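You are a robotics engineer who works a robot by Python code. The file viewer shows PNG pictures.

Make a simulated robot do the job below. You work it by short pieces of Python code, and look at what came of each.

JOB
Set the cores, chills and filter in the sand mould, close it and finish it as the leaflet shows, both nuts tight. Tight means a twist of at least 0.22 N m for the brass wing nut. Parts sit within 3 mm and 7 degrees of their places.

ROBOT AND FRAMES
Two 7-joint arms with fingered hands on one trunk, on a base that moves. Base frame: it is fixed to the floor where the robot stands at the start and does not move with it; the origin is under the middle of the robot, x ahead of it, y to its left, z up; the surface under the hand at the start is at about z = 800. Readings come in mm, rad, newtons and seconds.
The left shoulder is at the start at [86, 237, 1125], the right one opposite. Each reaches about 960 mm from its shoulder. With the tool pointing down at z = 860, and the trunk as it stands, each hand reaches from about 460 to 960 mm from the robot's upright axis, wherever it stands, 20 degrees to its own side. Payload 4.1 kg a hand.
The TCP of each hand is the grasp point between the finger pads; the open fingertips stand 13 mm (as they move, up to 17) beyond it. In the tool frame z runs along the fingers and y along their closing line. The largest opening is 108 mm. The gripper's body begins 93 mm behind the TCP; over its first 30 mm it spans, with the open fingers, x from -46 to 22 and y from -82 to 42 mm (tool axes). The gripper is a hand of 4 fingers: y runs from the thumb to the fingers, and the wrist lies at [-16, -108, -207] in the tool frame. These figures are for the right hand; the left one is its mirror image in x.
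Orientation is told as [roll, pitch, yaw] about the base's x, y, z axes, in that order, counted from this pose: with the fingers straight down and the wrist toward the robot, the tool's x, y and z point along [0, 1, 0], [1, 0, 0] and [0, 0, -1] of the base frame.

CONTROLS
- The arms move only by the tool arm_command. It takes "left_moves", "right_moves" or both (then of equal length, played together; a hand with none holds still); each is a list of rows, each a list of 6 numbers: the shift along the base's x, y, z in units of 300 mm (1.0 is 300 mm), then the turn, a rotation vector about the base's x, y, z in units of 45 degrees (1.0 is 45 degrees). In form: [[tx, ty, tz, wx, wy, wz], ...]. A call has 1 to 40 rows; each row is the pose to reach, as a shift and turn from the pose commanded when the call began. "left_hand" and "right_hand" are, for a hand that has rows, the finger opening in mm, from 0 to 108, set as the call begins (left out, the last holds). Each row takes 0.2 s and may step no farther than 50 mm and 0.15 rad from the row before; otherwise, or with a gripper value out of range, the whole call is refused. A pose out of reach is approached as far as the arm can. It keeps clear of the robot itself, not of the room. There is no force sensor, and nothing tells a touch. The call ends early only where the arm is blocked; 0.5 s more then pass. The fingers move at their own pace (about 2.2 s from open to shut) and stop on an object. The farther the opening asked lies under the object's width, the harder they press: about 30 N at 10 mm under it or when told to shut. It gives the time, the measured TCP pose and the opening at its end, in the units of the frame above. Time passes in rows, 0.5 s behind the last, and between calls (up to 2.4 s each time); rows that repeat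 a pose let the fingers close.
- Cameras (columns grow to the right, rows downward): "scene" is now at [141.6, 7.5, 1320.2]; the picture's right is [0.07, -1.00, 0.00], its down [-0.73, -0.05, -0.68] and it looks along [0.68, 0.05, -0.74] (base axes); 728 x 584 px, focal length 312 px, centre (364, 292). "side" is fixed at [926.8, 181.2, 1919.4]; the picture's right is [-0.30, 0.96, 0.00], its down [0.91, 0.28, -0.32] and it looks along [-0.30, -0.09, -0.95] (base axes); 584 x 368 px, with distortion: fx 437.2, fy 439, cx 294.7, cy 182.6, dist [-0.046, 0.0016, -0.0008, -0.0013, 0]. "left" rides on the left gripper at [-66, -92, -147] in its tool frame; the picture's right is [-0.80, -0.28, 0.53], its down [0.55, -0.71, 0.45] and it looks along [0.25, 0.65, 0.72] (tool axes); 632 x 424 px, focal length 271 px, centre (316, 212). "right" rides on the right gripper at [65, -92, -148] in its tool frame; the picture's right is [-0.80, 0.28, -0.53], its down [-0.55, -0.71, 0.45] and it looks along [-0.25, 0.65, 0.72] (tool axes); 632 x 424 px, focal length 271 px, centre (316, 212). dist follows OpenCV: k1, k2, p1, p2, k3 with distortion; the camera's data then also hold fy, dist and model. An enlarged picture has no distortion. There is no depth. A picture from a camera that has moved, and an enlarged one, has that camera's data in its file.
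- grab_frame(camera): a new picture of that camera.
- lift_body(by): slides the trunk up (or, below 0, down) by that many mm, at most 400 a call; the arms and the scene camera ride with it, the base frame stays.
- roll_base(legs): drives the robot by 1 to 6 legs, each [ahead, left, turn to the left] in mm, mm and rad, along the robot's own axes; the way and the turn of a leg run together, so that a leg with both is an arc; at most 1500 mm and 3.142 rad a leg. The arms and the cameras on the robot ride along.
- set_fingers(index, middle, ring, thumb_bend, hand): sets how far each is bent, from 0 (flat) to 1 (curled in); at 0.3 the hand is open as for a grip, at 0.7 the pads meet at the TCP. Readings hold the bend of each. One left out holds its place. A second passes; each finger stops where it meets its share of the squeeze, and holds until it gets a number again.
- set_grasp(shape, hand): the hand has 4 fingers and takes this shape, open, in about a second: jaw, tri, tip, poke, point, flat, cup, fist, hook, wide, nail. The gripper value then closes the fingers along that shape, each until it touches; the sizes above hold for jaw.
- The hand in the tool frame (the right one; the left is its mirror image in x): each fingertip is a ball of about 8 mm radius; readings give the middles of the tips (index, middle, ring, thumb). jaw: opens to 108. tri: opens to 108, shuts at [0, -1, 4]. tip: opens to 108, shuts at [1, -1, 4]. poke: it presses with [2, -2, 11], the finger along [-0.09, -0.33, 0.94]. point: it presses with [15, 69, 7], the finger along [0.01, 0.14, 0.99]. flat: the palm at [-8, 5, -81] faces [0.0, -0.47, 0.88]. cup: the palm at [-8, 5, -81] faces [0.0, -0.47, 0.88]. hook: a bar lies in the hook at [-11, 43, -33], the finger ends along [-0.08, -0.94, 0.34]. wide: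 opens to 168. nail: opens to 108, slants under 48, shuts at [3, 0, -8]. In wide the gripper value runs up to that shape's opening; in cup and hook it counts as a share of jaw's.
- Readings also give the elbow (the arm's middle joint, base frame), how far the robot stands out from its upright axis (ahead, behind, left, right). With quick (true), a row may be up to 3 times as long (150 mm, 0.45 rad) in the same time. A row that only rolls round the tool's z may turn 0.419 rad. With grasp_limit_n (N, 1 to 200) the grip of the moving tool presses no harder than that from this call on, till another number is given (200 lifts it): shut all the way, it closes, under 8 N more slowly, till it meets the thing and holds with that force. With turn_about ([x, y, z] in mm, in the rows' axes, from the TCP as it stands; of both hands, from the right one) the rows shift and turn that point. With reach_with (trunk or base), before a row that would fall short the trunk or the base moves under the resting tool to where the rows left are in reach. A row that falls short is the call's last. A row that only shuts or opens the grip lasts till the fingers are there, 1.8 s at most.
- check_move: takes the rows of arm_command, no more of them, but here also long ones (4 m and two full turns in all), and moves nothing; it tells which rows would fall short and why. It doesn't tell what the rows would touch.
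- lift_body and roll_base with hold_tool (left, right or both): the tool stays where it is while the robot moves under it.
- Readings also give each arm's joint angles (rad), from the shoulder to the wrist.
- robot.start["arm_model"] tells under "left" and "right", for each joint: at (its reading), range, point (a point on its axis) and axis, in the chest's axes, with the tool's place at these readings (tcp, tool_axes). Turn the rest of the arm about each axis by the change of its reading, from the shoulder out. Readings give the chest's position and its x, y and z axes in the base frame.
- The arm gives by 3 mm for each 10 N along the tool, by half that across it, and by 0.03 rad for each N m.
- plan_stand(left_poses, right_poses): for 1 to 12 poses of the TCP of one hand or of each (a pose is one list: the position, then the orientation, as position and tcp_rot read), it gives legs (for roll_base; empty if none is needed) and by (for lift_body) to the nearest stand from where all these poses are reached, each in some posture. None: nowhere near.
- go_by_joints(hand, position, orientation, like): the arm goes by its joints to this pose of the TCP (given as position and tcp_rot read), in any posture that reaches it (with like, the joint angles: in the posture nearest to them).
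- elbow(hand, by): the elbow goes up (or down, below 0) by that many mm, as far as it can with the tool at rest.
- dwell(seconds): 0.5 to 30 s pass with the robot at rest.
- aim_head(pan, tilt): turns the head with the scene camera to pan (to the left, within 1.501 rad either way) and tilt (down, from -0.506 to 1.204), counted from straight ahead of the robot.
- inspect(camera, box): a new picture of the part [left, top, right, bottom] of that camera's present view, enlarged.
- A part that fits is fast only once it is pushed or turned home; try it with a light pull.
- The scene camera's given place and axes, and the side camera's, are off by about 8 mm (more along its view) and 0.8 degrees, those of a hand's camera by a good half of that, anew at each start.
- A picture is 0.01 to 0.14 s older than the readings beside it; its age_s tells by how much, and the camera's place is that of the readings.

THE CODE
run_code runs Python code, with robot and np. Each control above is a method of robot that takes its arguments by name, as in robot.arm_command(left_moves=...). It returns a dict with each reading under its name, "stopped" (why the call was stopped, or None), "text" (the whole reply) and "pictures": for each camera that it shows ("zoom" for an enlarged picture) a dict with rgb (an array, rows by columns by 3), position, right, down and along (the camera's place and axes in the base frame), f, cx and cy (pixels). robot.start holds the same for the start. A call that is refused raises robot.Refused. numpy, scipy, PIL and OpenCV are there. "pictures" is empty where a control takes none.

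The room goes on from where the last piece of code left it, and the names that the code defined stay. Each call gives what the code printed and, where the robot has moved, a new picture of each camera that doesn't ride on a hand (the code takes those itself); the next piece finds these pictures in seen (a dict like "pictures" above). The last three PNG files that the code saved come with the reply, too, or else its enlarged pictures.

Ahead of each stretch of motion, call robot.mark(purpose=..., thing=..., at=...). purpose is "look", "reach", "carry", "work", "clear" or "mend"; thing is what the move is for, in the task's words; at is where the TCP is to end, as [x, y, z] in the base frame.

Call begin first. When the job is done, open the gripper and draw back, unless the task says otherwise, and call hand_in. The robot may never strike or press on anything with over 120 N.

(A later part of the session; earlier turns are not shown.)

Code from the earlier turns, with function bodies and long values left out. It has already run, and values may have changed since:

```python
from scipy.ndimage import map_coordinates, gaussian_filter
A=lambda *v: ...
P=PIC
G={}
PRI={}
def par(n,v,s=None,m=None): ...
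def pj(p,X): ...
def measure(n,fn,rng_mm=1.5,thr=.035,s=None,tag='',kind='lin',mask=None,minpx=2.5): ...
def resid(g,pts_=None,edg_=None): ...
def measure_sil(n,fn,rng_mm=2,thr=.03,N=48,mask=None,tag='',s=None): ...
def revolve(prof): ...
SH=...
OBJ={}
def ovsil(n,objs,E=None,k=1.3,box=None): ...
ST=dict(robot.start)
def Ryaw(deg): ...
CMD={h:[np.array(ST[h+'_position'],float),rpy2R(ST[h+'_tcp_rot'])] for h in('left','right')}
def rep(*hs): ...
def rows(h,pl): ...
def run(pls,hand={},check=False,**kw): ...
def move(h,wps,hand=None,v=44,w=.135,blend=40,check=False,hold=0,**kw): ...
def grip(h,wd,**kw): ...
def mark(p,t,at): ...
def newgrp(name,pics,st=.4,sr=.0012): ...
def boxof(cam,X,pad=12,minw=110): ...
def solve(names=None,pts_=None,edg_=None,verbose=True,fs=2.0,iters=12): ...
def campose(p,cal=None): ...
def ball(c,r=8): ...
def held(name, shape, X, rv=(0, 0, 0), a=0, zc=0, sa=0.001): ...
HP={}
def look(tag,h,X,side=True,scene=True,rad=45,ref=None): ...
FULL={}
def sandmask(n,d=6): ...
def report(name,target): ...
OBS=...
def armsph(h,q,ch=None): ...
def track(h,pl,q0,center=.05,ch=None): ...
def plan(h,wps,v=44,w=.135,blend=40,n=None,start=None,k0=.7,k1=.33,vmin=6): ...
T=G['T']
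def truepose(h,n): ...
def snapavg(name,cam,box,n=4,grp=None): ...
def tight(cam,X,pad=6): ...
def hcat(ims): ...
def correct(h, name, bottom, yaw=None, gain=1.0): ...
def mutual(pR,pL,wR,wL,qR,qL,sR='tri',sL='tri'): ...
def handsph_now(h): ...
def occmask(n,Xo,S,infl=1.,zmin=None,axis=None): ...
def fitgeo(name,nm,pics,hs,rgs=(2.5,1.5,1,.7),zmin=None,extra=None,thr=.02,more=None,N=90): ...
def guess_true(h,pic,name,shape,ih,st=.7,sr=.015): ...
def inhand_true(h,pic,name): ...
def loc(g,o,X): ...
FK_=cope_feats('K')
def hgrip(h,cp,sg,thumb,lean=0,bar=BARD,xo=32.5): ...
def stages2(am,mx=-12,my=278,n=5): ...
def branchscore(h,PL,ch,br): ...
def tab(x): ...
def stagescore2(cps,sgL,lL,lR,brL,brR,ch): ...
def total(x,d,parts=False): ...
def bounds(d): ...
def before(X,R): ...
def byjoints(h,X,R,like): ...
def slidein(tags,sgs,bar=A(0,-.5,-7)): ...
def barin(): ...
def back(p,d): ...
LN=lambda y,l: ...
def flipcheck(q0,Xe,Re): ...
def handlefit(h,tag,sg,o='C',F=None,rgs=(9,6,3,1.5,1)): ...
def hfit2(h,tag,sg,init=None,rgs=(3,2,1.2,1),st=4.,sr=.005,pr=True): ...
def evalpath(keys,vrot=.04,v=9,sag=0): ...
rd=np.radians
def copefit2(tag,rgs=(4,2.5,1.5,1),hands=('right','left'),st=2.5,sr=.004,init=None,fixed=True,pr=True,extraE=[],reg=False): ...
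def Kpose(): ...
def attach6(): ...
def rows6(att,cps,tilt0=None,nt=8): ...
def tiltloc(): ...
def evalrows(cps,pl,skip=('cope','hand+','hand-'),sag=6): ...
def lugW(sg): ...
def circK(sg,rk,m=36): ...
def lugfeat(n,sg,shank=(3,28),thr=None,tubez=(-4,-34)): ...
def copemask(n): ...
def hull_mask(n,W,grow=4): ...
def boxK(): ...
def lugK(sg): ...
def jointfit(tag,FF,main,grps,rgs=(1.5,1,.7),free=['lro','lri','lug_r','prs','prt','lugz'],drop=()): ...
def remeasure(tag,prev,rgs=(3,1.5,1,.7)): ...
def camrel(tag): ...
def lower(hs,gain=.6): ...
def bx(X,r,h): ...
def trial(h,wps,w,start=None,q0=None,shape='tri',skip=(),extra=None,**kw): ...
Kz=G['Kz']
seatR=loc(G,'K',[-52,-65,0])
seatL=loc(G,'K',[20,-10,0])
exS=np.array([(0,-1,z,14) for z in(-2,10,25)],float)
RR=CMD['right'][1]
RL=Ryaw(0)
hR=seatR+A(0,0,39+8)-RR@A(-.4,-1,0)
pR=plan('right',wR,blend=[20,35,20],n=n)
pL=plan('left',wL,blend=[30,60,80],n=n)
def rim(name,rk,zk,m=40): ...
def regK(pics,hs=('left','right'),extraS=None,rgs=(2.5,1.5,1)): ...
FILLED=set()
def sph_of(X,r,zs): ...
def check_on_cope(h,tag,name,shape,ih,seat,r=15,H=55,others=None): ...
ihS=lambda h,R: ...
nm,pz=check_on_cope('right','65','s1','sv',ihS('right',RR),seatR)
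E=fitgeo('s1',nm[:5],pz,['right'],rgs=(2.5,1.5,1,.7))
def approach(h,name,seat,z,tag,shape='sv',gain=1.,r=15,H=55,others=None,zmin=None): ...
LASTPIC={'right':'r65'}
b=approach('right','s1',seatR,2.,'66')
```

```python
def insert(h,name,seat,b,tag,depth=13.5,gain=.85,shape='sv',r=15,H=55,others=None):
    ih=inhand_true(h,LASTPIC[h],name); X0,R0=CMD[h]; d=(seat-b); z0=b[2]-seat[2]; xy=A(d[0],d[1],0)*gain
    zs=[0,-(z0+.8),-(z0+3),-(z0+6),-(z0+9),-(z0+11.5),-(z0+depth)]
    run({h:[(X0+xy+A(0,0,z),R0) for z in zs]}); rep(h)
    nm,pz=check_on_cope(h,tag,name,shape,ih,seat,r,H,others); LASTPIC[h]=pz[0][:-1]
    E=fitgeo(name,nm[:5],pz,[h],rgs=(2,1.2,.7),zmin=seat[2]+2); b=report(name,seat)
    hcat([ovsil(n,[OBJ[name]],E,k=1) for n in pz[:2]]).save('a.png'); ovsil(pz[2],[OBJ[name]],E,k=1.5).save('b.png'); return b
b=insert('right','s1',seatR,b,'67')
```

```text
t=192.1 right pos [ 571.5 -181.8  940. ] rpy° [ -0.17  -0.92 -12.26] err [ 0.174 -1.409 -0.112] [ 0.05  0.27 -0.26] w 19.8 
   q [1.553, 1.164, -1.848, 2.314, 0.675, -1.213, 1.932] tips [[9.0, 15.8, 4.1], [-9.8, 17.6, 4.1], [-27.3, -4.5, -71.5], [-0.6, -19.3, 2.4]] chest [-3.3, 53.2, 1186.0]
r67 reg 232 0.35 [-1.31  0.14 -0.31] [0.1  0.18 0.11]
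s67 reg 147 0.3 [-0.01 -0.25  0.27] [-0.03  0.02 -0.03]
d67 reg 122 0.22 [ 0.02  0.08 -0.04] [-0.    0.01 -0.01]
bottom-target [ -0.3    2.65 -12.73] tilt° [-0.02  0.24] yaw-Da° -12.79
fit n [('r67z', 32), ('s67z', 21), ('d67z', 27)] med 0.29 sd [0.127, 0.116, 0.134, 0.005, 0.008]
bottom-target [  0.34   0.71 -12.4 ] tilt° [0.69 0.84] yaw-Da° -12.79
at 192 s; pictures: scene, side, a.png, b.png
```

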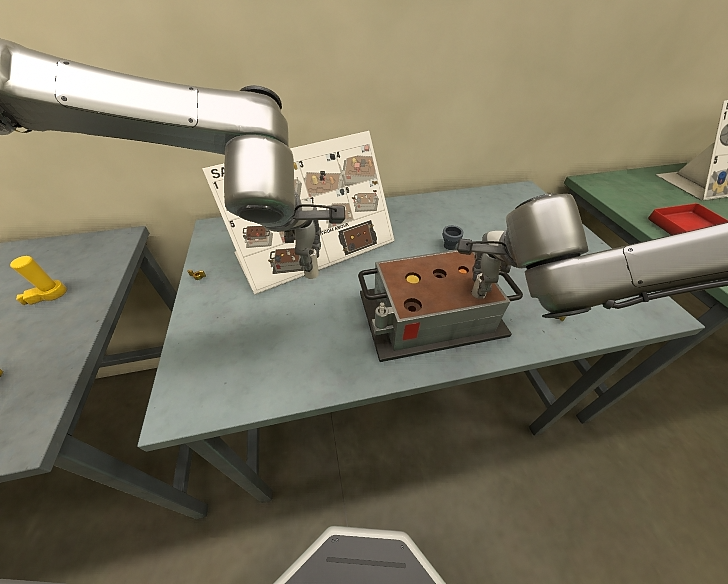

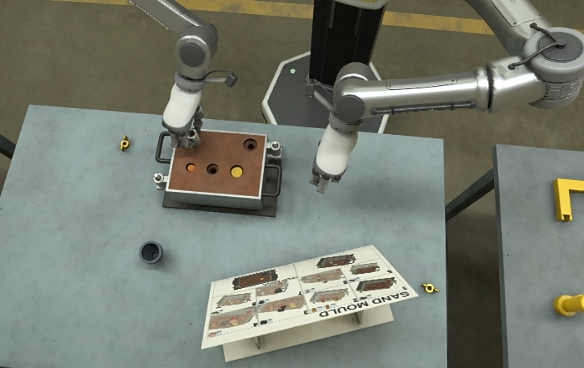

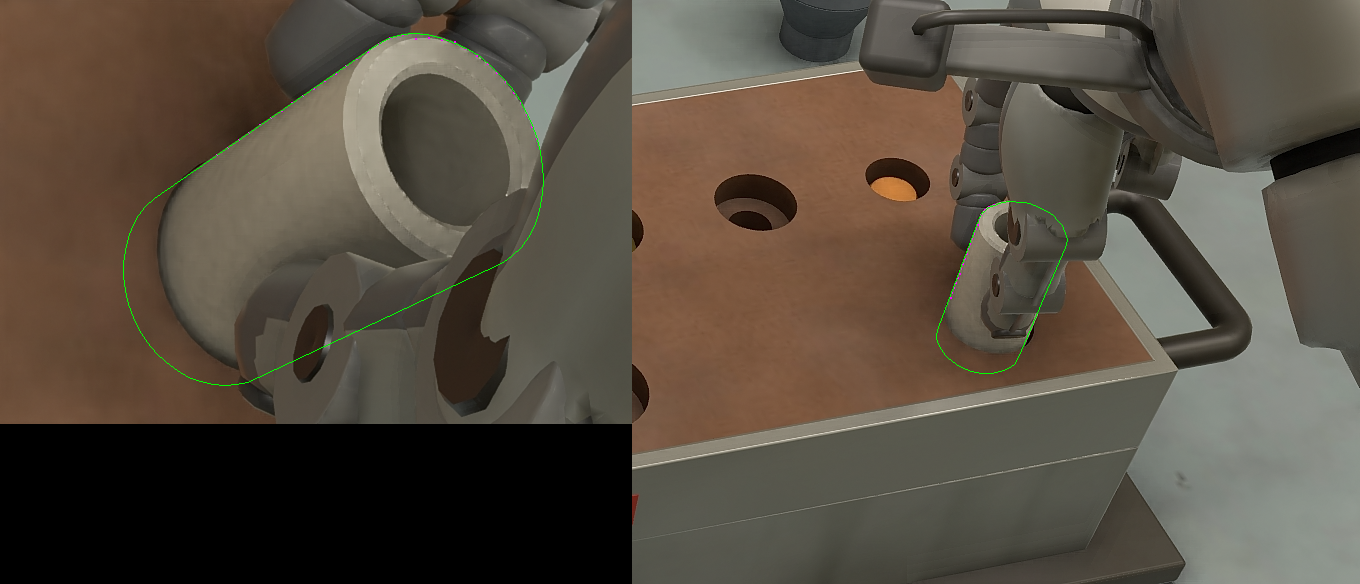

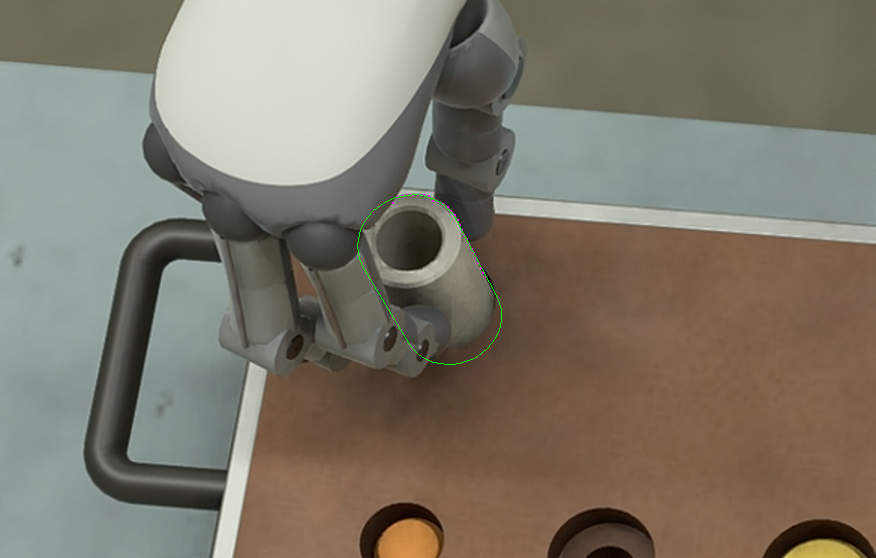

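```python
def sd_cylv(Q_,c,r,z0,z1):
    d=np.c_[np.linalg.norm(Q_[:,:2]-c[:2],axis=1)-r,np.maximum(z0-Q_[:,2],Q_[:,2]-z1)]; return np.minimum(d.max(1),0)+np.linalg.norm(np.maximum(d,0),axis=1)
OBS['SR']=lambda Q_:sd_cylv(Q_,seatR,14,Kz,Kz+43); FILLED.add('sl2'); print(FK_['sl2'](G).mean(0),seatR)
CUp=A(G['CUx'],G['CUy'],T); RC=Ryaw(-4)
gC=CUp+A(0,0,46+3.8)-RC@A(-.5,-1,0); hC=gC+A(0,0,30)
up=(CMD['right'][0]+A(0,0,42),CMD['right'][1])
wR=[(A(640,-205,1000),None),(A(800,-205,975),RC),(hC+A(0,0,25),RC),(hC,RC)]
p0,q0=trial('right',[up],42); pR,qR=trial('right',wR,78,start=up,q0=q0[-1],blend=[30,50,15]); trial('right',[(gC,RC)],78,start=(hC,RC),q0=qR[-1])
print(robot.check_move(right_moves=rows('right',[up,(hC,RC),(gC,RC)]))['text'][:500])
hL=seatL+A(0,0,39+8)-RL@A(.4,.3,0)
wL=[(A(615,-40,992),None),(hL+A(0,4,22),None),(hL,None)]
pL,qL=trial('left',wL,22,extra=exS,skip=('SL',),blend=[40,18]); trial('left',[(hL-A(0,0,21),RL)],42,start=(hL,RL),q0=qL[-1],skip=('SL',))
n=max(len(pR),len(pL)); pR=plan('right',wR,start=up,blend=[30,50,15],n=n); pL=plan('left',wL,blend=[40,18],n=n)
print(mutual(pR,pL,78,22,track('right',pR,q0[-1])[0],track('left',pL,ST['left_joint angles'])[0]))
```

```text
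[ 571.016 -183.236  913.81 ] [ 570.984 -183.265  913.81 ]
right 5 err 0.01 qend [ 1.52  1.2  -1.68  2.34  0.79 -1.29  1.83] qmin [ 1.47  1.16 -1.73  2.31  0.69 -1.29  1.83] qmax [ 1.52  1.2  -1.68  2.34  0.79 -1.26  1.87] 
   {'cope': (20.7, 0, 18), 'SR': (7.2, 0, 18), 'orange': (38.4, 0, 0)}
right 14 err 0.01 qend [ 1.38  0.6  -1.57  0.98  1.16 -0.77  0.94] qmin [ 1.38  0.6  -1.67  0.98  0.8  -1.28  0.94] qmax [ 1.53  1.2  -1.57  2.32  1.18 -0.77  1.81] 
   {'cup': (21.1, 13, 18), 'SR': (20.9, 1, 18)}
right 5 err 0.0 qend [ 1.33  0.57 -1.56  0.92  1.12 -0.74  0.93] qmin [ 1.33  0.57 -1.57  0.92  1.12 -0.77  0.93] qmax [ 1.38  0.6  -1.56  0.97  1.15 -0.74  0.94] 
   {'table': (37.8, 4, 0), 'cup': (10.0, 2, 18)}
every row is in reach
right fingertips at the last pose, as now bent (base frame): [[878.0, -193.0, 848.0], [879.0, -212.0, 848.0], [856.0, -227.0, 923.0], [843.0, -200.0, 849.0]]
left 12 err 0.0 qend [ 1.79  0.32 -1.6   1.31 -1.94  1.22 -1.6 ] qmin [ 1.71  0.32 -1.6   1.31 -2.03  1.2  -1.62] qmax [ 1.8   1.01 -1.57  1.97 -1.93  1.27 -1.56] 
   {'cope': (8.0, 11, 32), 'orange': (39.1, 11, 32), 'yellow': (38.9, 11, 32), 'ch1': (36.7, 11, 32), 'ch2': (36.1, 11, 32)}
left 4 err 0.0 qend [ 1.77  0.3  -1.64  1.3  -1.95  1.19 -1.57] qmin [ 1.77  0.3  -1.64  1.3  -1.95  1.19 -1.59] qmax [ 1.78  0.32 -1.61  1.3  -1.94  1.22 -1.57] 
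   {'cope': (14.0, 3, 0), 'orange': (38.9, 3, 0)}
[119. 111. 101.  91.  82.  62.  64.  49.  26.  14.  10.   8.   7.   7.]
at 192 s; pictures: scene, side
```

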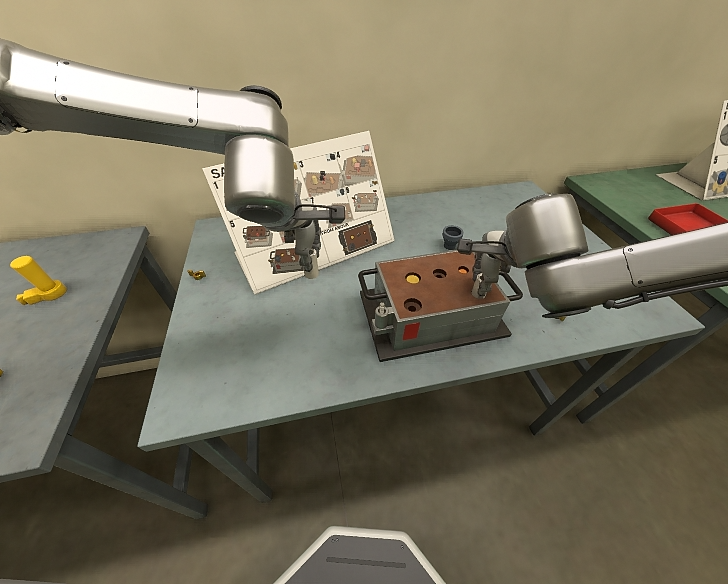

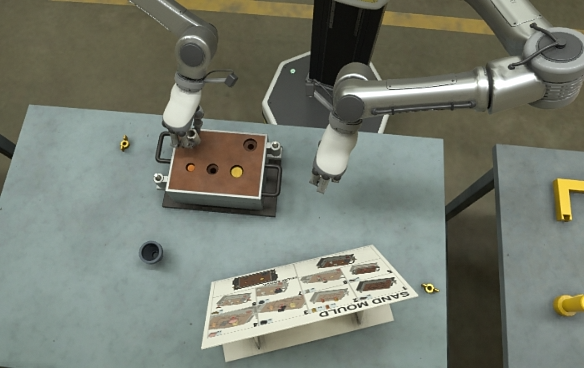

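```python
for yl,yr in((-35,-4),(-35,15),(-45,20)):
    RL=Ryaw(yl); RC=Ryaw(yr); gC=CUp+A(0,0,46+3.8)-RC@A(-.5,-1,0); hC=gC+A(0,0,30)
    wR=[(A(640,-215,1000),None),(A(800,-215,975),RC),(hC+A(0,0,25),RC),(hC,RC)]
    hL=seatL+A(0,0,39+8)-RL@A(.4,.3,0); wL=[(A(615,-40,992),RL),(hL+A(0,4,22),None),(hL,None)]
    print(yl,yr); pR,qR=trial('right',wR,78,start=up,q0=q0[-1],blend=[30,50,15]); pL,qL=trial('left',wL,22,extra=exS,skip=('SL',),blend=[40,18])
    n=max(len(pR),len(pL)); pR=plan('right',wR,start=up,blend=[30,50,15],n=n); pL=plan('left',wL,blend=[40,18],n=n)
    print(mutual(pR,pL,78,22,track('right',pR,q0[-1])[0],track('left',pL,ST['left_joint angles'])[0]))
```

```text
-35 -4
right 14 err 0.01 qend [ 1.38  0.6  -1.57  0.98  1.16 -0.77  0.94] qmin [ 1.38  0.6  -1.67  0.98  0.8  -1.28  0.94] qmax [ 1.53  1.2  -1.57  2.32  1.18 -0.77  1.81] 
   {'cup': (21.1, 13, 18), 'SR': (20.9, 1, 18)}
left 13 err 0.01 qend [ 1.73  0.46 -1.61  1.36 -1.81  0.83 -2.25] qmin [ 1.7   0.46 -1.61  1.36 -2.03  0.83 -2.27] qmax [ 1.74  1.02 -1.57  1.97 -1.79  1.19 -1.64] 
   {'cope': (8.0, 12, 32), 'orange': (39.8, 12, 32), 'yellow': (38.3, 12, 32), 'ch1': (36.6, 12, 32), 'ch2': (36.1, 12, 32)}
[121. 120. 124. 129. 117.  88.  76.  48.  25.  14.  11.   9.   8.   8.]
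-35 15
right 14 err 0.01 qend [ 1.38  0.61 -1.53  0.9   1.47 -0.67  0.36] qmin [ 1.38  0.61 -1.67  0.9   0.8  -1.28  0.36] qmax [ 1.53  1.2  -1.53  2.32  1.49 -0.67  1.81] 
   {'pinR': (37.9, 5, 18), 'cup': (21.1, 13, 18), 'SR': (20.9, 1, 18)}
left 13 err 0.01 qend [ 1.73  0.46 -1.61  1.36 -1.81  0.83 -2.25] qmin [ 1.7   0.46 -1.61  1.36 -2.03  0.83 -2.27] qmax [ 1.74  1.02 -1.57  1.97 -1.79  1.19 -1.64] 
   {'cope': (8.0, 12, 32), 'orange': (39.8, 12, 32), 'yellow': (38.3, 12, 32), 'ch1': (36.6, 12, 32), 'ch2': (36.1, 12, 32)}
[121. 121. 125. 130. 130. 105.  93.  76.  53.  42.  38.  36.  35.  35.]
-45 20
right 15 err 0.01 qend [ 1.38  0.6  -1.49  0.85  1.57 -0.68  0.16] qmin [ 1.38  0.6  -1.67  0.85  0.8  -1.28  0.16] qmax [ 1.53  1.2  -1.49  2.32  1.59 -0.68  1.81] 
   {'cup': (21.1, 14, 18), 'SR': (21.0, 1, 18)}
left 14 err 0.02 qend [ 1.73  0.48 -1.65  1.34 -1.65  0.71 -2.53] qmin [ 1.7   0.48 -1.65  1.34 -2.03  0.71 -2.54] qmax [ 1.75  1.02 -1.57  1.97 -1.63  1.18 -1.64] 
   {'cope': (8.0, 13, 32), 'yellow': (38.1, 13, 32), 'ch1': (36.6, 13, 32), 'ch2': (36.1, 13, 32)}
[122. 122. 129. 139. 146. 126. 112. 105.  84.  64.  54.  49.  46.  45.  45.]
at 192 s; pictures: none, as the robot has not moved
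```

```python
RL=Ryaw(-42); RC=Ryaw(20); gC=CUp+A(0,0,46+3.8)-RC@A(-.5,-1,0); hC=gC+A(0,0,30)
wR=[(A(640,-215,1000),None),(A(800,-215,975),RC),(hC+A(0,0,25),RC),(hC,RC)]
hL=seatL+A(0,0,39+8)-RL@A(.4,.3,0); wL=[(A(615,-40,992),RL),(hL+A(0,4,22),None),(hL,None)]
mark('clear','white sleeve',up[0]); grip('right',42); move('right',[up],v=22)
mark('carry','second white sleeve to the middle seat (right hand reaches for the pouring cup)',hL-A(0,0,20))
n=max(len(plan('right',wR,blend=[30,50,15])),len(plan('left',wL,blend=[40,18])))
run({'right':plan('right',wR,blend=[30,50,15],n=n),'left':plan('left',wL,blend=[40,18],n=n)},{'right':78}); rep('left','right')
S1=sph_of(seatR,16,np.arange(8,45,8))
ihL=(A(.4,.3,3.8),RL.T,39-3.8)
nm,pz=check_on_cope('left','68','s2','sv',ihL,seatL,others=S1); LASTPIC['left']='l68'
hcat([ovsil(n,[OBJ['s2']],k=1) for n in pz[:2]]).save('a.png'); ovsil(pz[2],[OBJ['s2']],k=1.5).save('b.png')
```

```text
t=199.5 left pos [ 626.7 -115.   960.7] rpy° [  0.11   0.11 -41.94] err [-1.923 -1.136 -0.026] [0.16 0.01 0.06] w 21.3 
   q [1.674, 0.482, -1.536, 1.375, -1.792, 0.829, -2.424] tips [[-9.0, 17.3, 3.6], [8.8, 17.0, 2.9], [27.0, -4.8, -70.5], [1.6, -18.9, 3.1]] chest [-2.0, 52.1, 1185.7]
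t=199.5 right pos [ 862.5 -200.2  883.2] rpy° [ 0.11  0.06 19.71] err [ 1.918 -1.568  1.335] [ 0.09  0.09 -0.29] w 78.3 
   q [1.454, 0.623, -1.667, 0.906, 1.703, -0.597, 0.199] tips [[10.0, 46.3, 4.1], [-9.5, 47.0, 4.7], [-26.9, -6.3, -60.1], [-5.0, -45.8, 3.0]] chest [-2.0, 52.1, 1185.7]
l68 reg 150 0.27 [-0.45  1.86  0.47] [-0.01 -0.03  0.04]
s68 reg 211 0.33 [-0.22 -0.38  0.41] [-0.05  0.04 -0.05]
d68 reg 86 0.25 [-0.01 -0.01  0.15] [0. 0. 0.]
bottom-target [-1.47  0.78  7.11] tilt° [ 0.2  -0.03] yaw-Da° -12.37
at 200 s; pictures: scene, side, a.png, b.png
```

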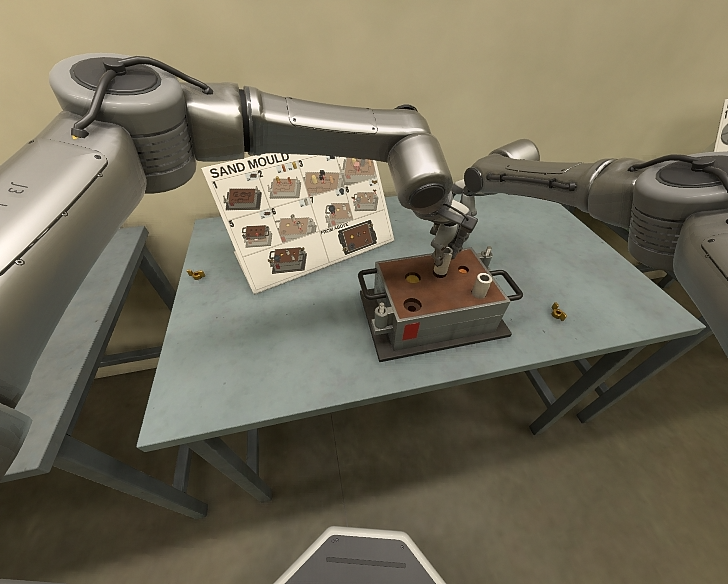

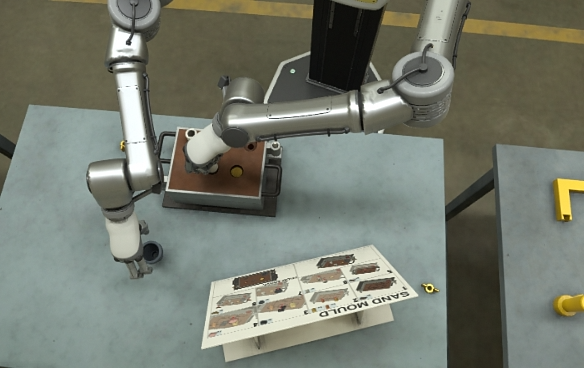

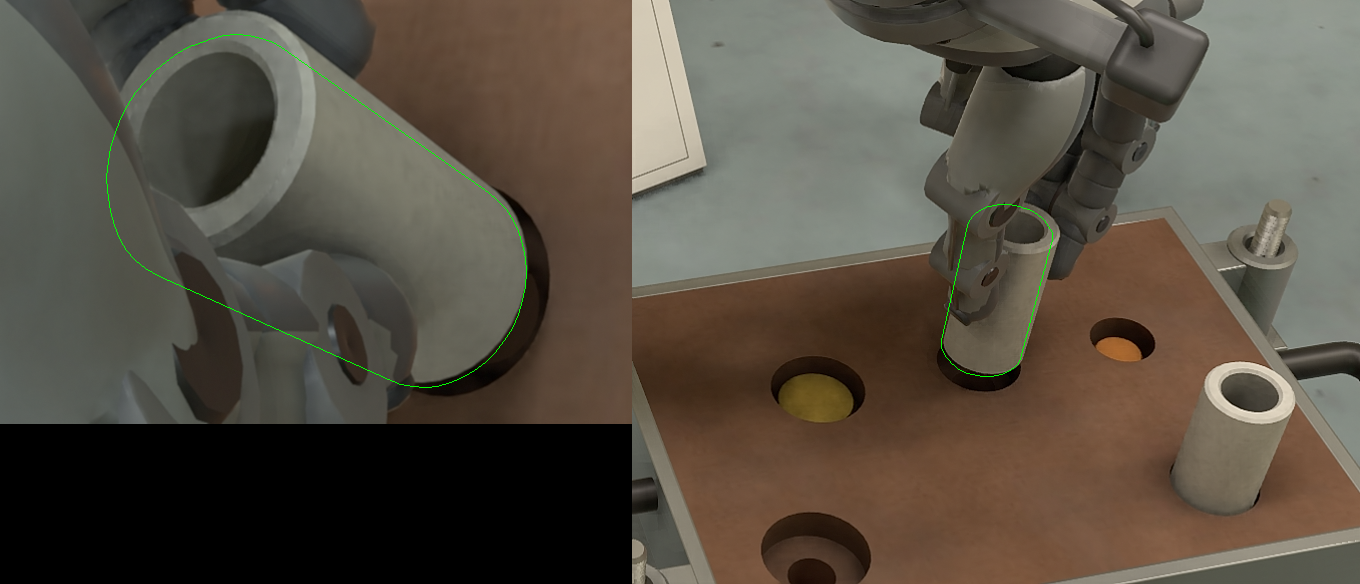

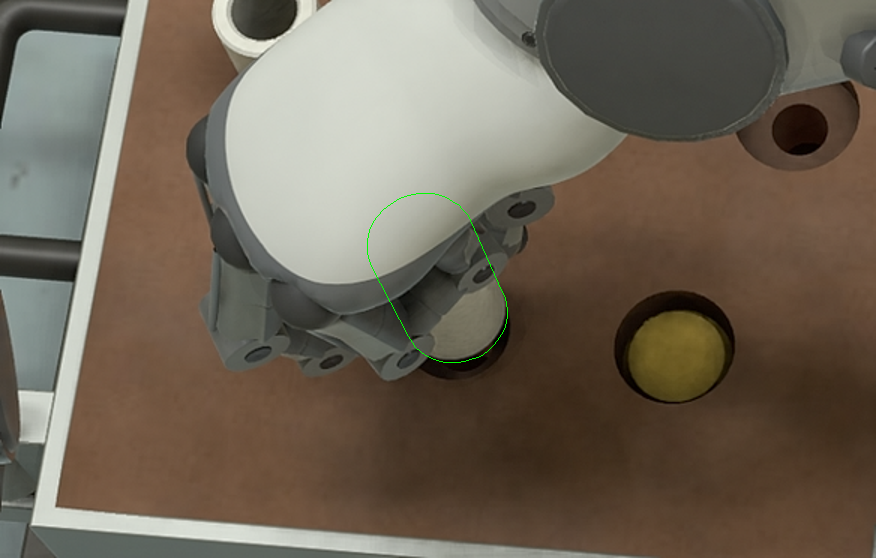

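```python
E=fitgeo('s2',nm[:5],pz,['left'],rgs=(3.5,2.5,1.5,1,.7)); b=report('s2',seatL)
hcat([ovsil(n,[OBJ['s2']],E,k=1) for n in pz[:2]]).save('a.png'); ovsil(pz[2],[OBJ['s2']],E,k=1.5).save('b.png')
print(inhand_true('left',pz[0][:-1],'s2'))
```

```text
fit n [('l68z', 53), ('s68z', 57), ('d68z', 25)] med 0.16 sd [0.128, 0.057, 0.127, 0.002, 0.004]
bottom-target [-2.    0.34  8.2 ] tilt° [2.37 1.91] yaw-Da° -12.37
(array([-0.473,  1.977,  2.746]), array([[ 0.669,  0.743, -0.006],
       [ 0.742, -0.668,  0.051],
       [ 0.034, -0.038, -0.999]]), 35.2)
at 200 s; pictures: a.png, b.png
```

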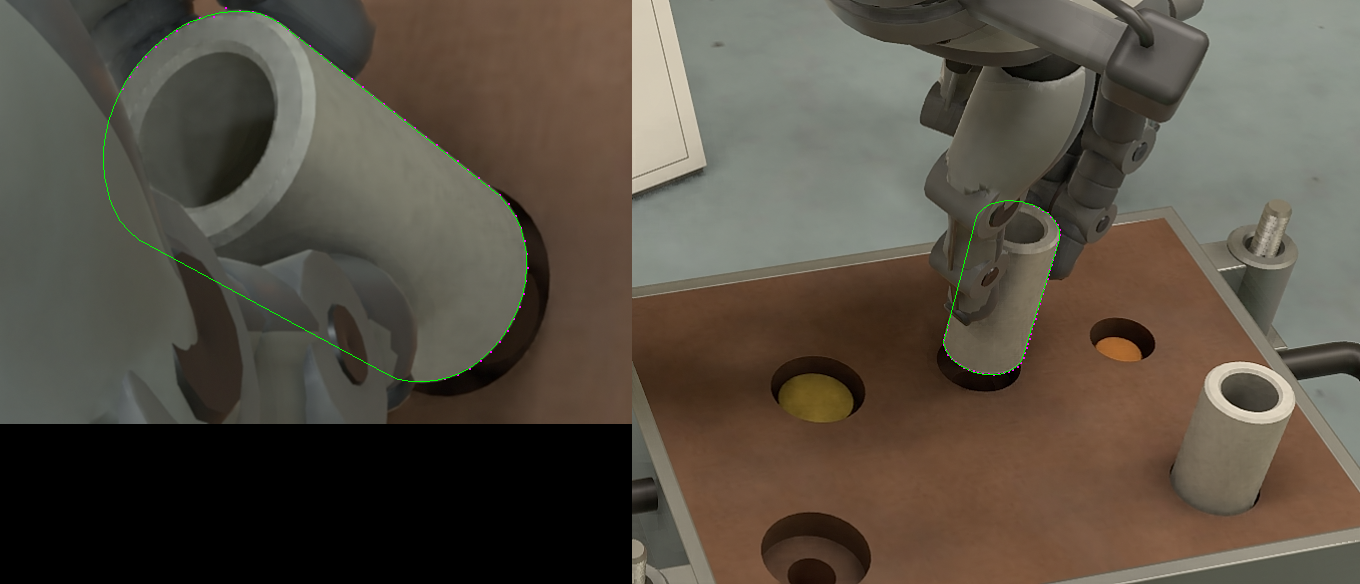

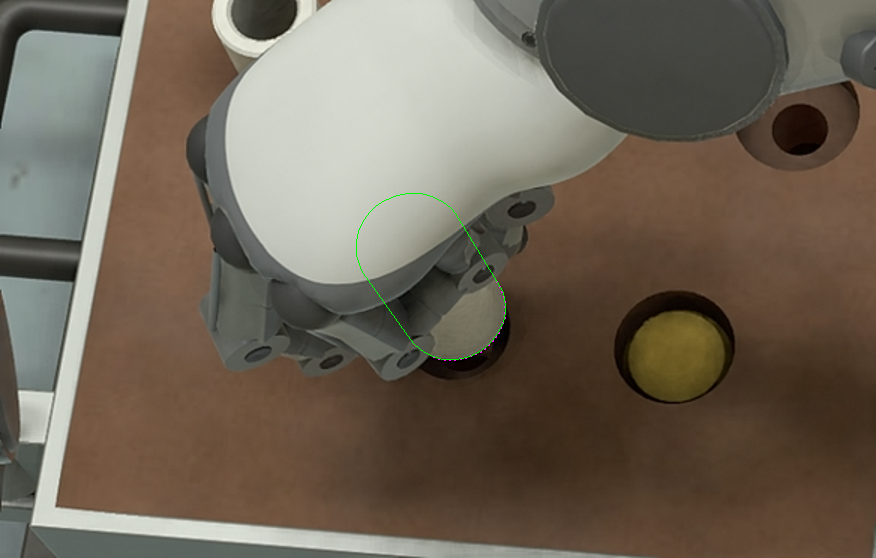

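```python
b=approach('left','s2',seatL,2.2,'69',others=S1,gain=.85)
```

```text
l69 reg 147 0.31 [-0.29  1.63 -0.87] [ 0.04 -0.02 -0.09]
s69 reg 214 0.34 [-0.21 -0.45  0.44] [-0.05  0.04 -0.04]
d69 reg 88 0.3 [-0.01 -0.01  0.2 ] [0.   0.01 0.  ]
bottom-target [-0.03 -0.13  4.55] tilt° [0.03 0.16] yaw-Da° -12.27
fit n [('l69z', 54), ('s69z', 57), ('d69z', 22)] med 0.15 sd [0.162, 0.067, 0.146, 0.002, 0.005]
bottom-target [0.71 0.42 2.92] tilt° [0.49 0.52] yaw-Da° -12.27
at 201 s; pictures: scene, side, a.png, b.png
```

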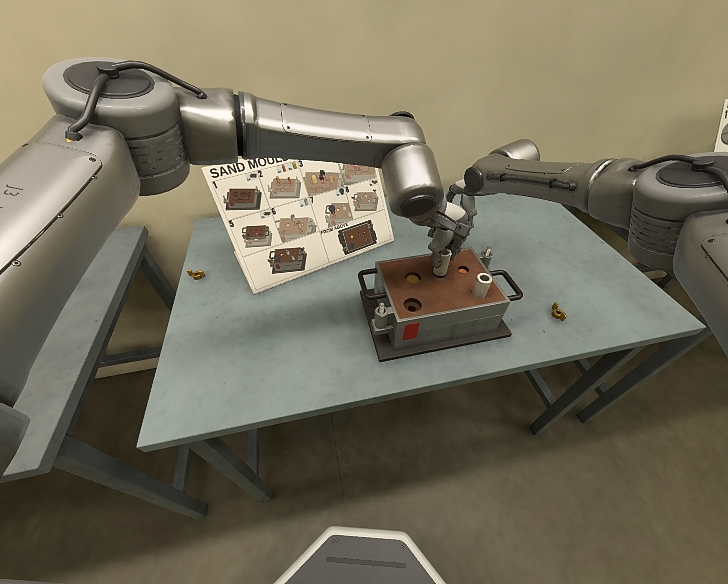

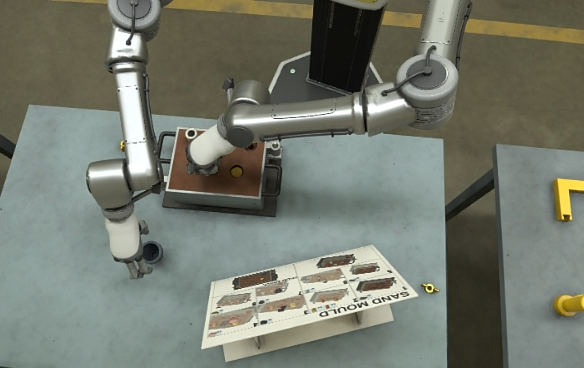

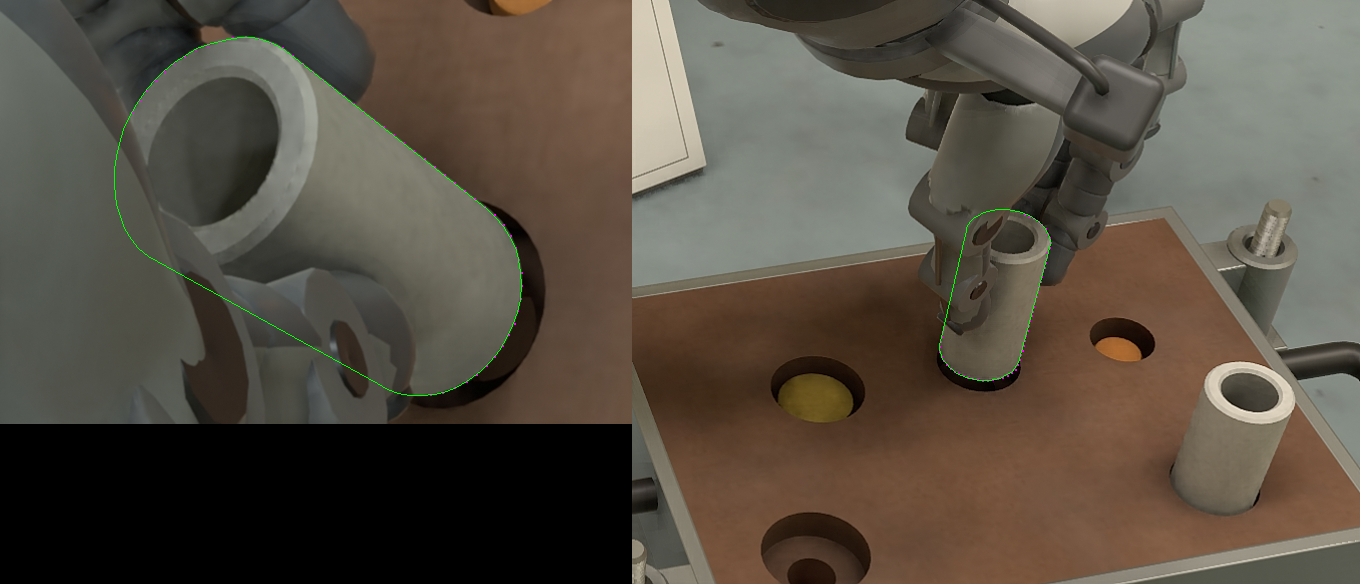

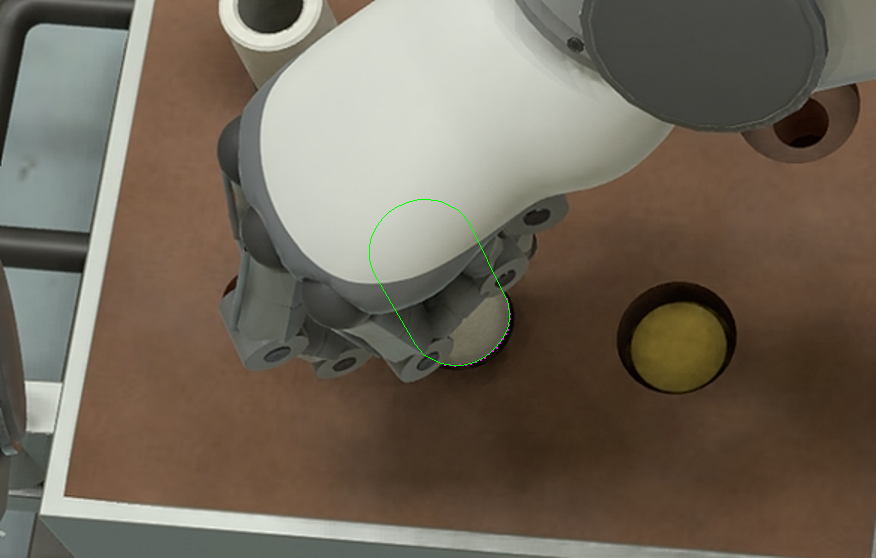

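```python
b=insert('left','s2',seatL,b,'70',gain=.6,others=S1)
FULL['right']=snapavg('r70f','right',None,2); snapavg('r70','right',boxof('right',OBJ['CU'](G),25,105),3); newgrp('gr70',['r70','r70f'],1.5,.002)
ovsil('r70',[OBJ['CU'],OBJ['CUb']],k=1.5).save('b.png')
```

```text
t=202.5 left pos [ 628.5 -113.7  941.1] rpy° [ -0.34  -2.81 -41.88] err [-0.294 -0.655  2.805] [0.24 0.05 0.11] w 21.3 
   q [1.642, 0.489, -1.55, 1.408, -1.892, 0.77, -2.344] tips [[-10.1, 16.4, 3.6], [8.8, 17.0, 2.9], [27.0, -4.8, -70.5], [1.7, -18.9, 3.8]] chest [-2.3, 52.4, 1185.8]
l70 reg 134 0.39 [-0.18  1.35 -0.69] [0.04 0.   0.08]
s70 reg 197 0.29 [-0.37 -0.42  0.3 ] [-0.05  0.04 -0.04]
d70 reg 84 0.2 [ 0.   -0.01  0.16] [-0.    0.    0.01]
bottom-target [  0.88   0.22 -12.11] tilt° [0.52 0.4 ] yaw-Da° -12.39
fit n [('l70z', 31), ('s70z', 19)] med 0.1 sd [0.878, 0.296, 0.94, 0.01, 0.032]
bottom-target [  0.44   0.26 -12.76] tilt° [0.68 0.36] yaw-Da° -12.39
at 202 s; pictures: scene, side, a.png, b.png
```

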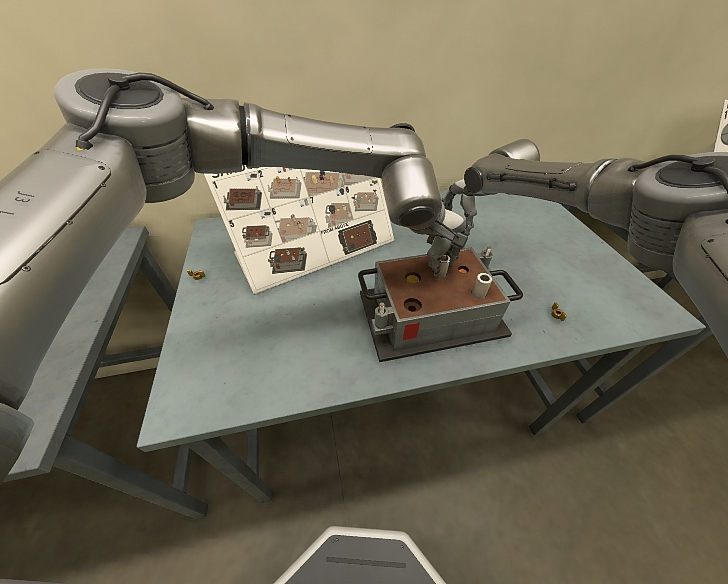

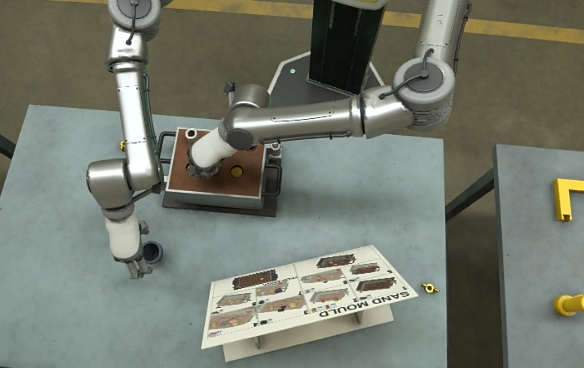

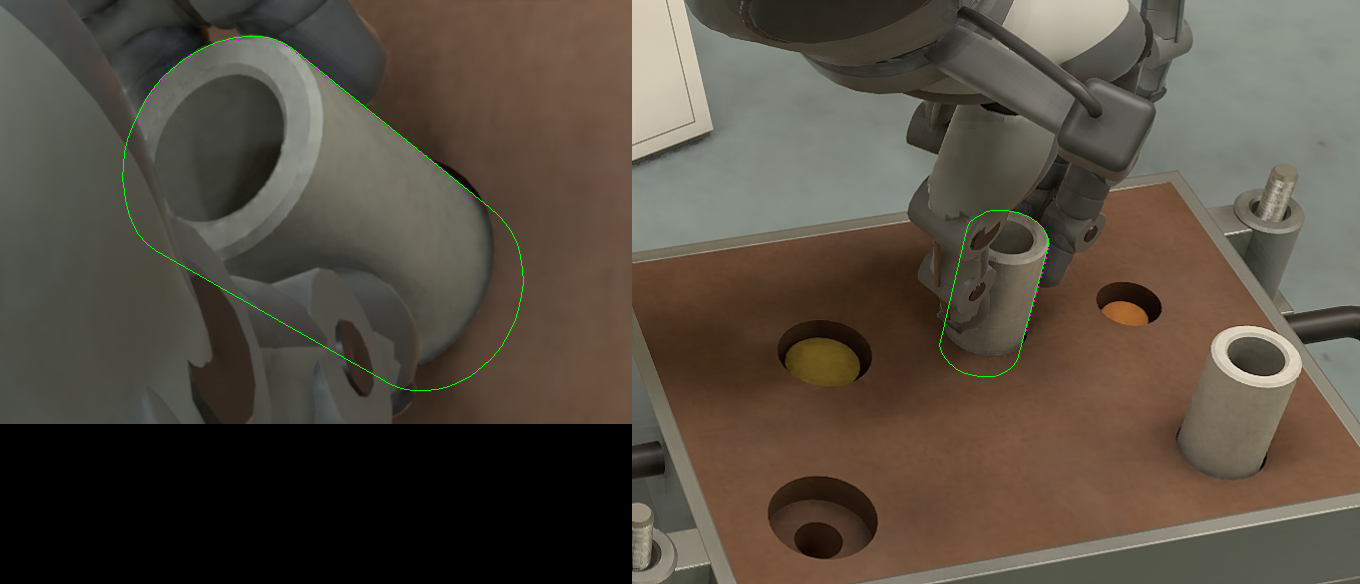

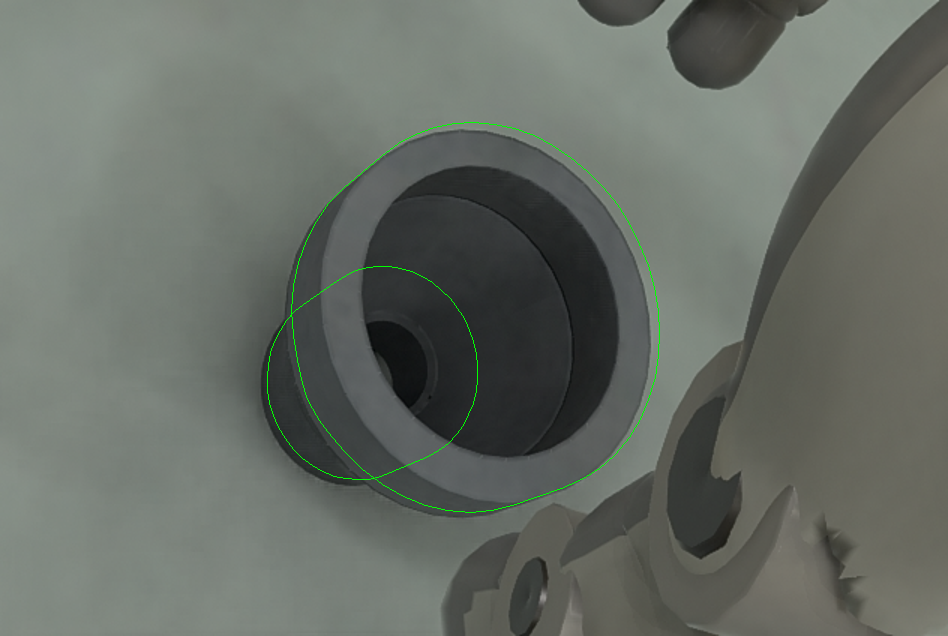

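```python
nmg=[f'gr70:{i}' for i in range(6)]
E=fitgeo('CU',nmg,['r70'],['right'],rgs=(2.5,1.5,1))
X,R=truepose('right','r70'); want=CUp+A(0,0,46+3.8)-R@A(-.8,0,0); tgtC=CMD['right'][0]+(want-X); print('true-cmd',X-CMD['right'][0],tgtC)
for k,v,s in(('nr',12,2),('nh',12,2),('nw0',11,2),('nw1',27,2),('nz0',8,3),('nz1',26,2),('nt',2.75,1),('nhole',5.5,1)): par(k,v,s)
SPH=ball(np.zeros(3),1)[:60]
def rbox(x0,x1,t,z0,z1,r=2.):
    C=np.array([(x,y,z) for x in(x0+r,x1-r) for y in(-t+r,t-r) for z in(z0+r,z1-r)]); return (C[:,None]+r*SPH[None]).reshape(-1,3)
SH['hub']=lambda g:revolve([(g['nr']-1,0),(g['nr'],1),(g['nr'],g['nh']-1),(g['nr']-1,g['nh'])])
SH['wA']=lambda g:rbox(g['nw0'],g['nw1'],g['nt'],g['nz0'],g['nz1']); SH['wB']=lambda g:rbox(-g['nw1'],-g['nw0'],g['nt'],g['nz0'],g['nz1'])
def nut(name,X,a,rv=(0,0,0),st=5,sr=.2):
    nm=held(name,'hub',X,rv,a,0,.5)
    for k in 'xyz': PRI[name+k]=(G[name+k],st)
    for k in 'uv': PRI[name+k]=(G[name+k],sr)
    for s in('wA','wB'):
        def f(g,s=s): X,R,_=HP[name](g); return SH[s](g)@R.T+X
        OBJ[name+s]=f
    return nm
def nparts(name): return [OBJ[name],OBJ[name+'wA'],OBJ[name+'wB']]
nut('nR',A(603,-402,T),rd(-5)); nut('nL',A(729,484,T),rd(-60))
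hcat([ovsil(n,nparts('nR'),k=1) for n in('s62NR','d62NR')]).save('a.png'); hcat([ovsil(n,nparts('nL'),k=1) for n in('s62NL','d62NL')]).save('b.png'); hcat([ovsil('l63N',nparts('nL'),k=1.2),ovsil('r63N',nparts('nR'),k=1.2)]).save('c.png')
```

```text
fit n [('r70', 90)] med 0.16 sd [0.411, 0.402, 0.275, 0.002, 0.002, 0.002]
true-cmd [ 2.193 -1.32   3.393] [ 857.35  -197.371  848.474]
at 202 s; pictures: a.png, b.png, c.png
```

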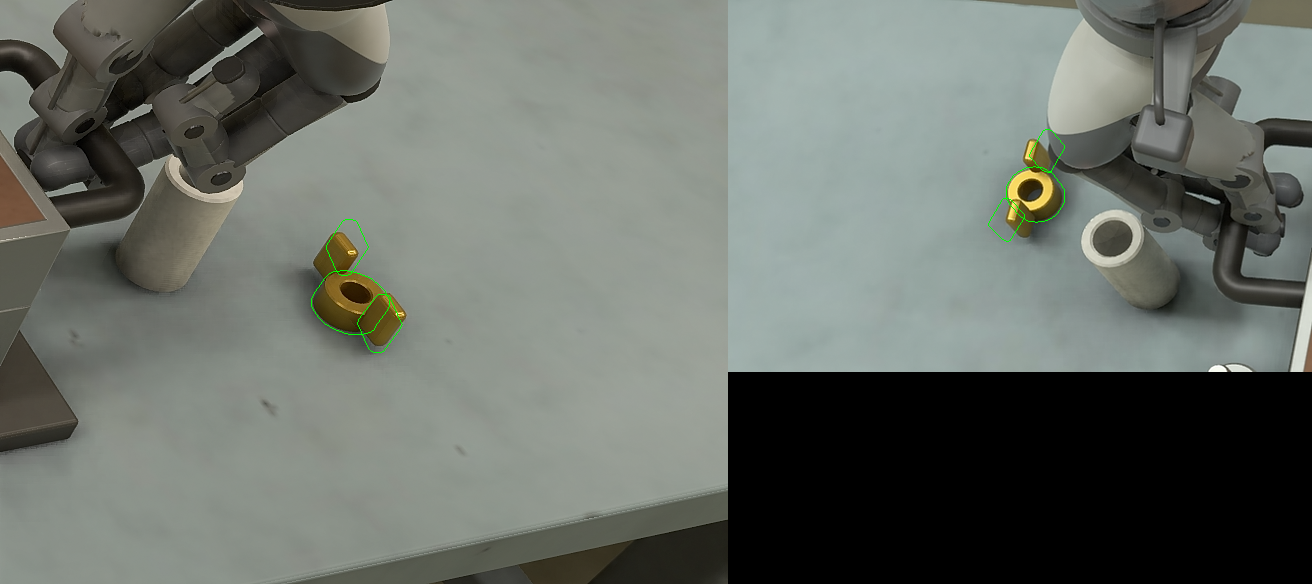

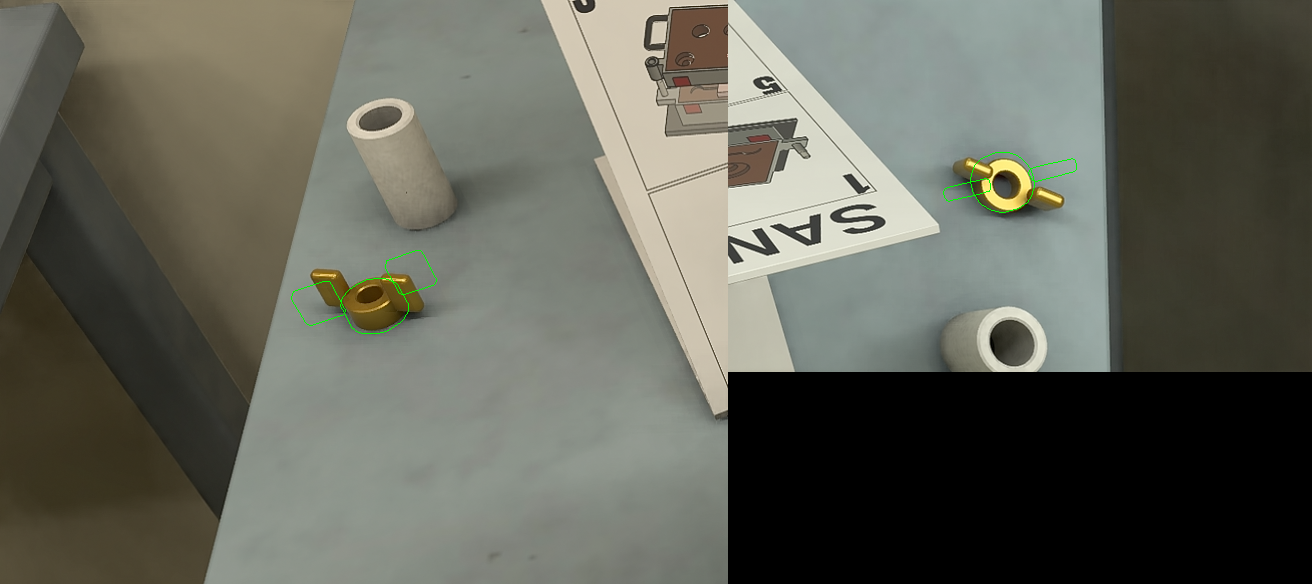

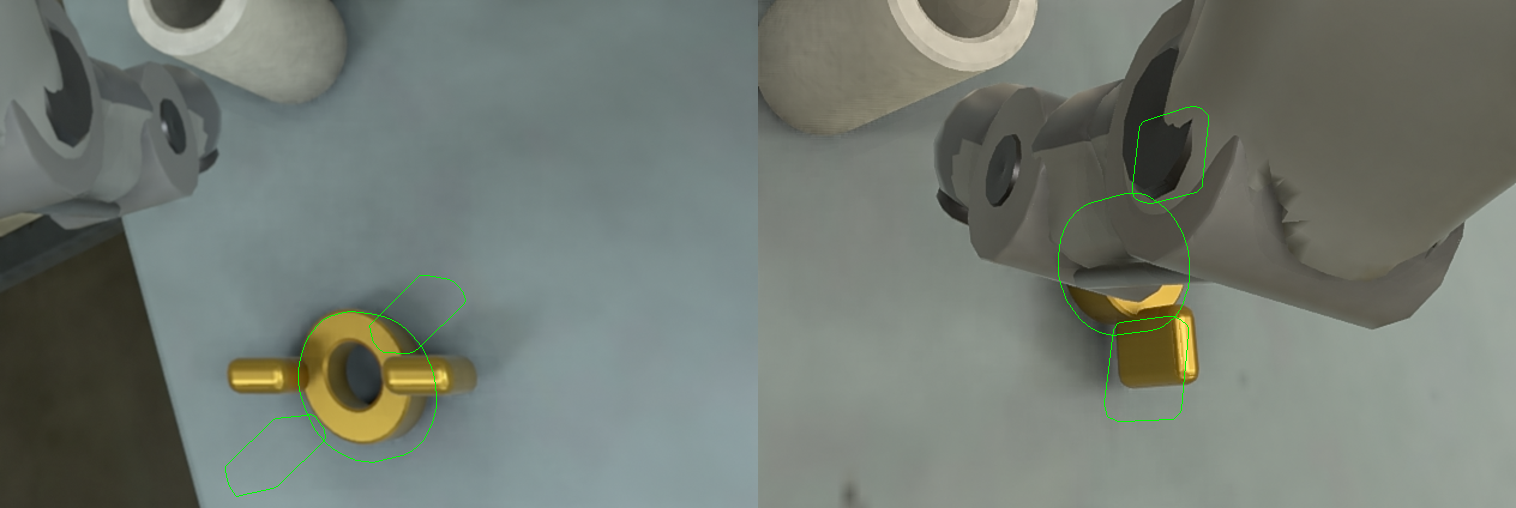

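```python
def isbrass(c): c=np.asarray(c,float); return (c[0]+c[1])/2-c[2]>.32*(c[0]+c[1])/2+3 and c[1]>.62*c[0]
def nutE(name,pics,rg,occ=None,thr=.02):
    E=[]; ps=nparts(name)
    for n in pics:
        im=gaussian_filter(P[n]['rgb'].astype(float),(1,1,0)); H,W=im.shape[:2]; c,Rc=campose(P[n]); ppm=P[n]['f']/((HP[name](G)[0]-c)@Rc)[2]
        for i,f in enumerate(ps):
            ms=[hull_mask(n,g_(G),.6*ppm) for j,g_ in enumerate(ps) if j!=i]; cen=pj(P[n],f(G)).mean(0)
            def m(u):
                v=u+(cen-u)/np.linalg.norm(cen-u)*(rg+.6)*ppm; w=u-(cen-u)/np.linalg.norm(cen-u)*(rg+.6)*ppm
                px=lambda v:im[int(np.clip(v[1],0,H-1)),int(np.clip(v[0],0,W-1))]
                return all(k(u) for k in ms) and isbrass(px(v)) and not isbrass(px(w)) and (occ is None or occ[n](u))
            e=measure_sil(n,f,rg,thr=thr,mask=m,N=40)
            if e: E.append(e)
    return E
for k,v in dict(nr=11,nh=10.5,nw0=9.5,nw1=24.5,nz0=7,nz1=25,nt=2.5).items(): par(k,v,2)
nut('nR',A(603,-402,T),rd(6)); nut('nL',A(729,484.5,T),rd(84))
NS=['nr','nh','nw0','nw1','nz0','nz1','nt']; nmN=[k+c for k in('nR','nL') for c in 'xya']
for rg in(2,1.5,1,.7,.6):
    E=nutE('nR',['s62NR','d62NR'],rg)+nutE('nL',['s62NL','d62NL','l63N'],rg); sd=solve(nmN+NS+[f'gl63:{i}' for i in range(3)],[],E,verbose=False)
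print({k:round(G[k],2) for k in nmN+NS},np.degrees([G['nRa'],G['nLa']]),len(resid(G,[],E)),np.median(abs(resid(G,[],E))),[round(G[f'gl63:{i}'],2) for i in range(3)])
def zoomsil(n,name,E,pad=25,k=None):
    q=pj(P[n],np.vstack([f(G) for f in nparts(name)])); H,W=P[n]['rgb'].shape[:2]; box=tuple(int(v) for v in(*np.maximum(q.min(0)-pad,0),*np.minimum(q.max(0)+pad,[W,H]))); return ovsil(n,nparts(name),E,k=k or 480/max(box[2]-box[0],box[3]-box[1]),box=box)
hcat([zoomsil(n,'nR',E) for n in('s62NR','d62NR','r63N')]).save('a.png'); hcat([zoomsil(n,'nL',E) for n in('s62NL','d62NL','l63N')]).save('b.png')
```

```text
{'nRx': 603.54, 'nRy': -401.8, 'nRa': 0.17, 'nLx': 730.46, 'nLy': 484.37, 'nLa': 1.49, 'nr': 10.85, 'nh': 12.4, 'nw0': 9.16, 'nw1': 21.74, 'nz0': 4.39, 'nz1': 23.7, 'nt': 2.75} [ 9.859 85.313] 335 0.4303899044381673 [-0.52, -0.06, 0.18]
at 202 s; pictures: a.png, b.png
```

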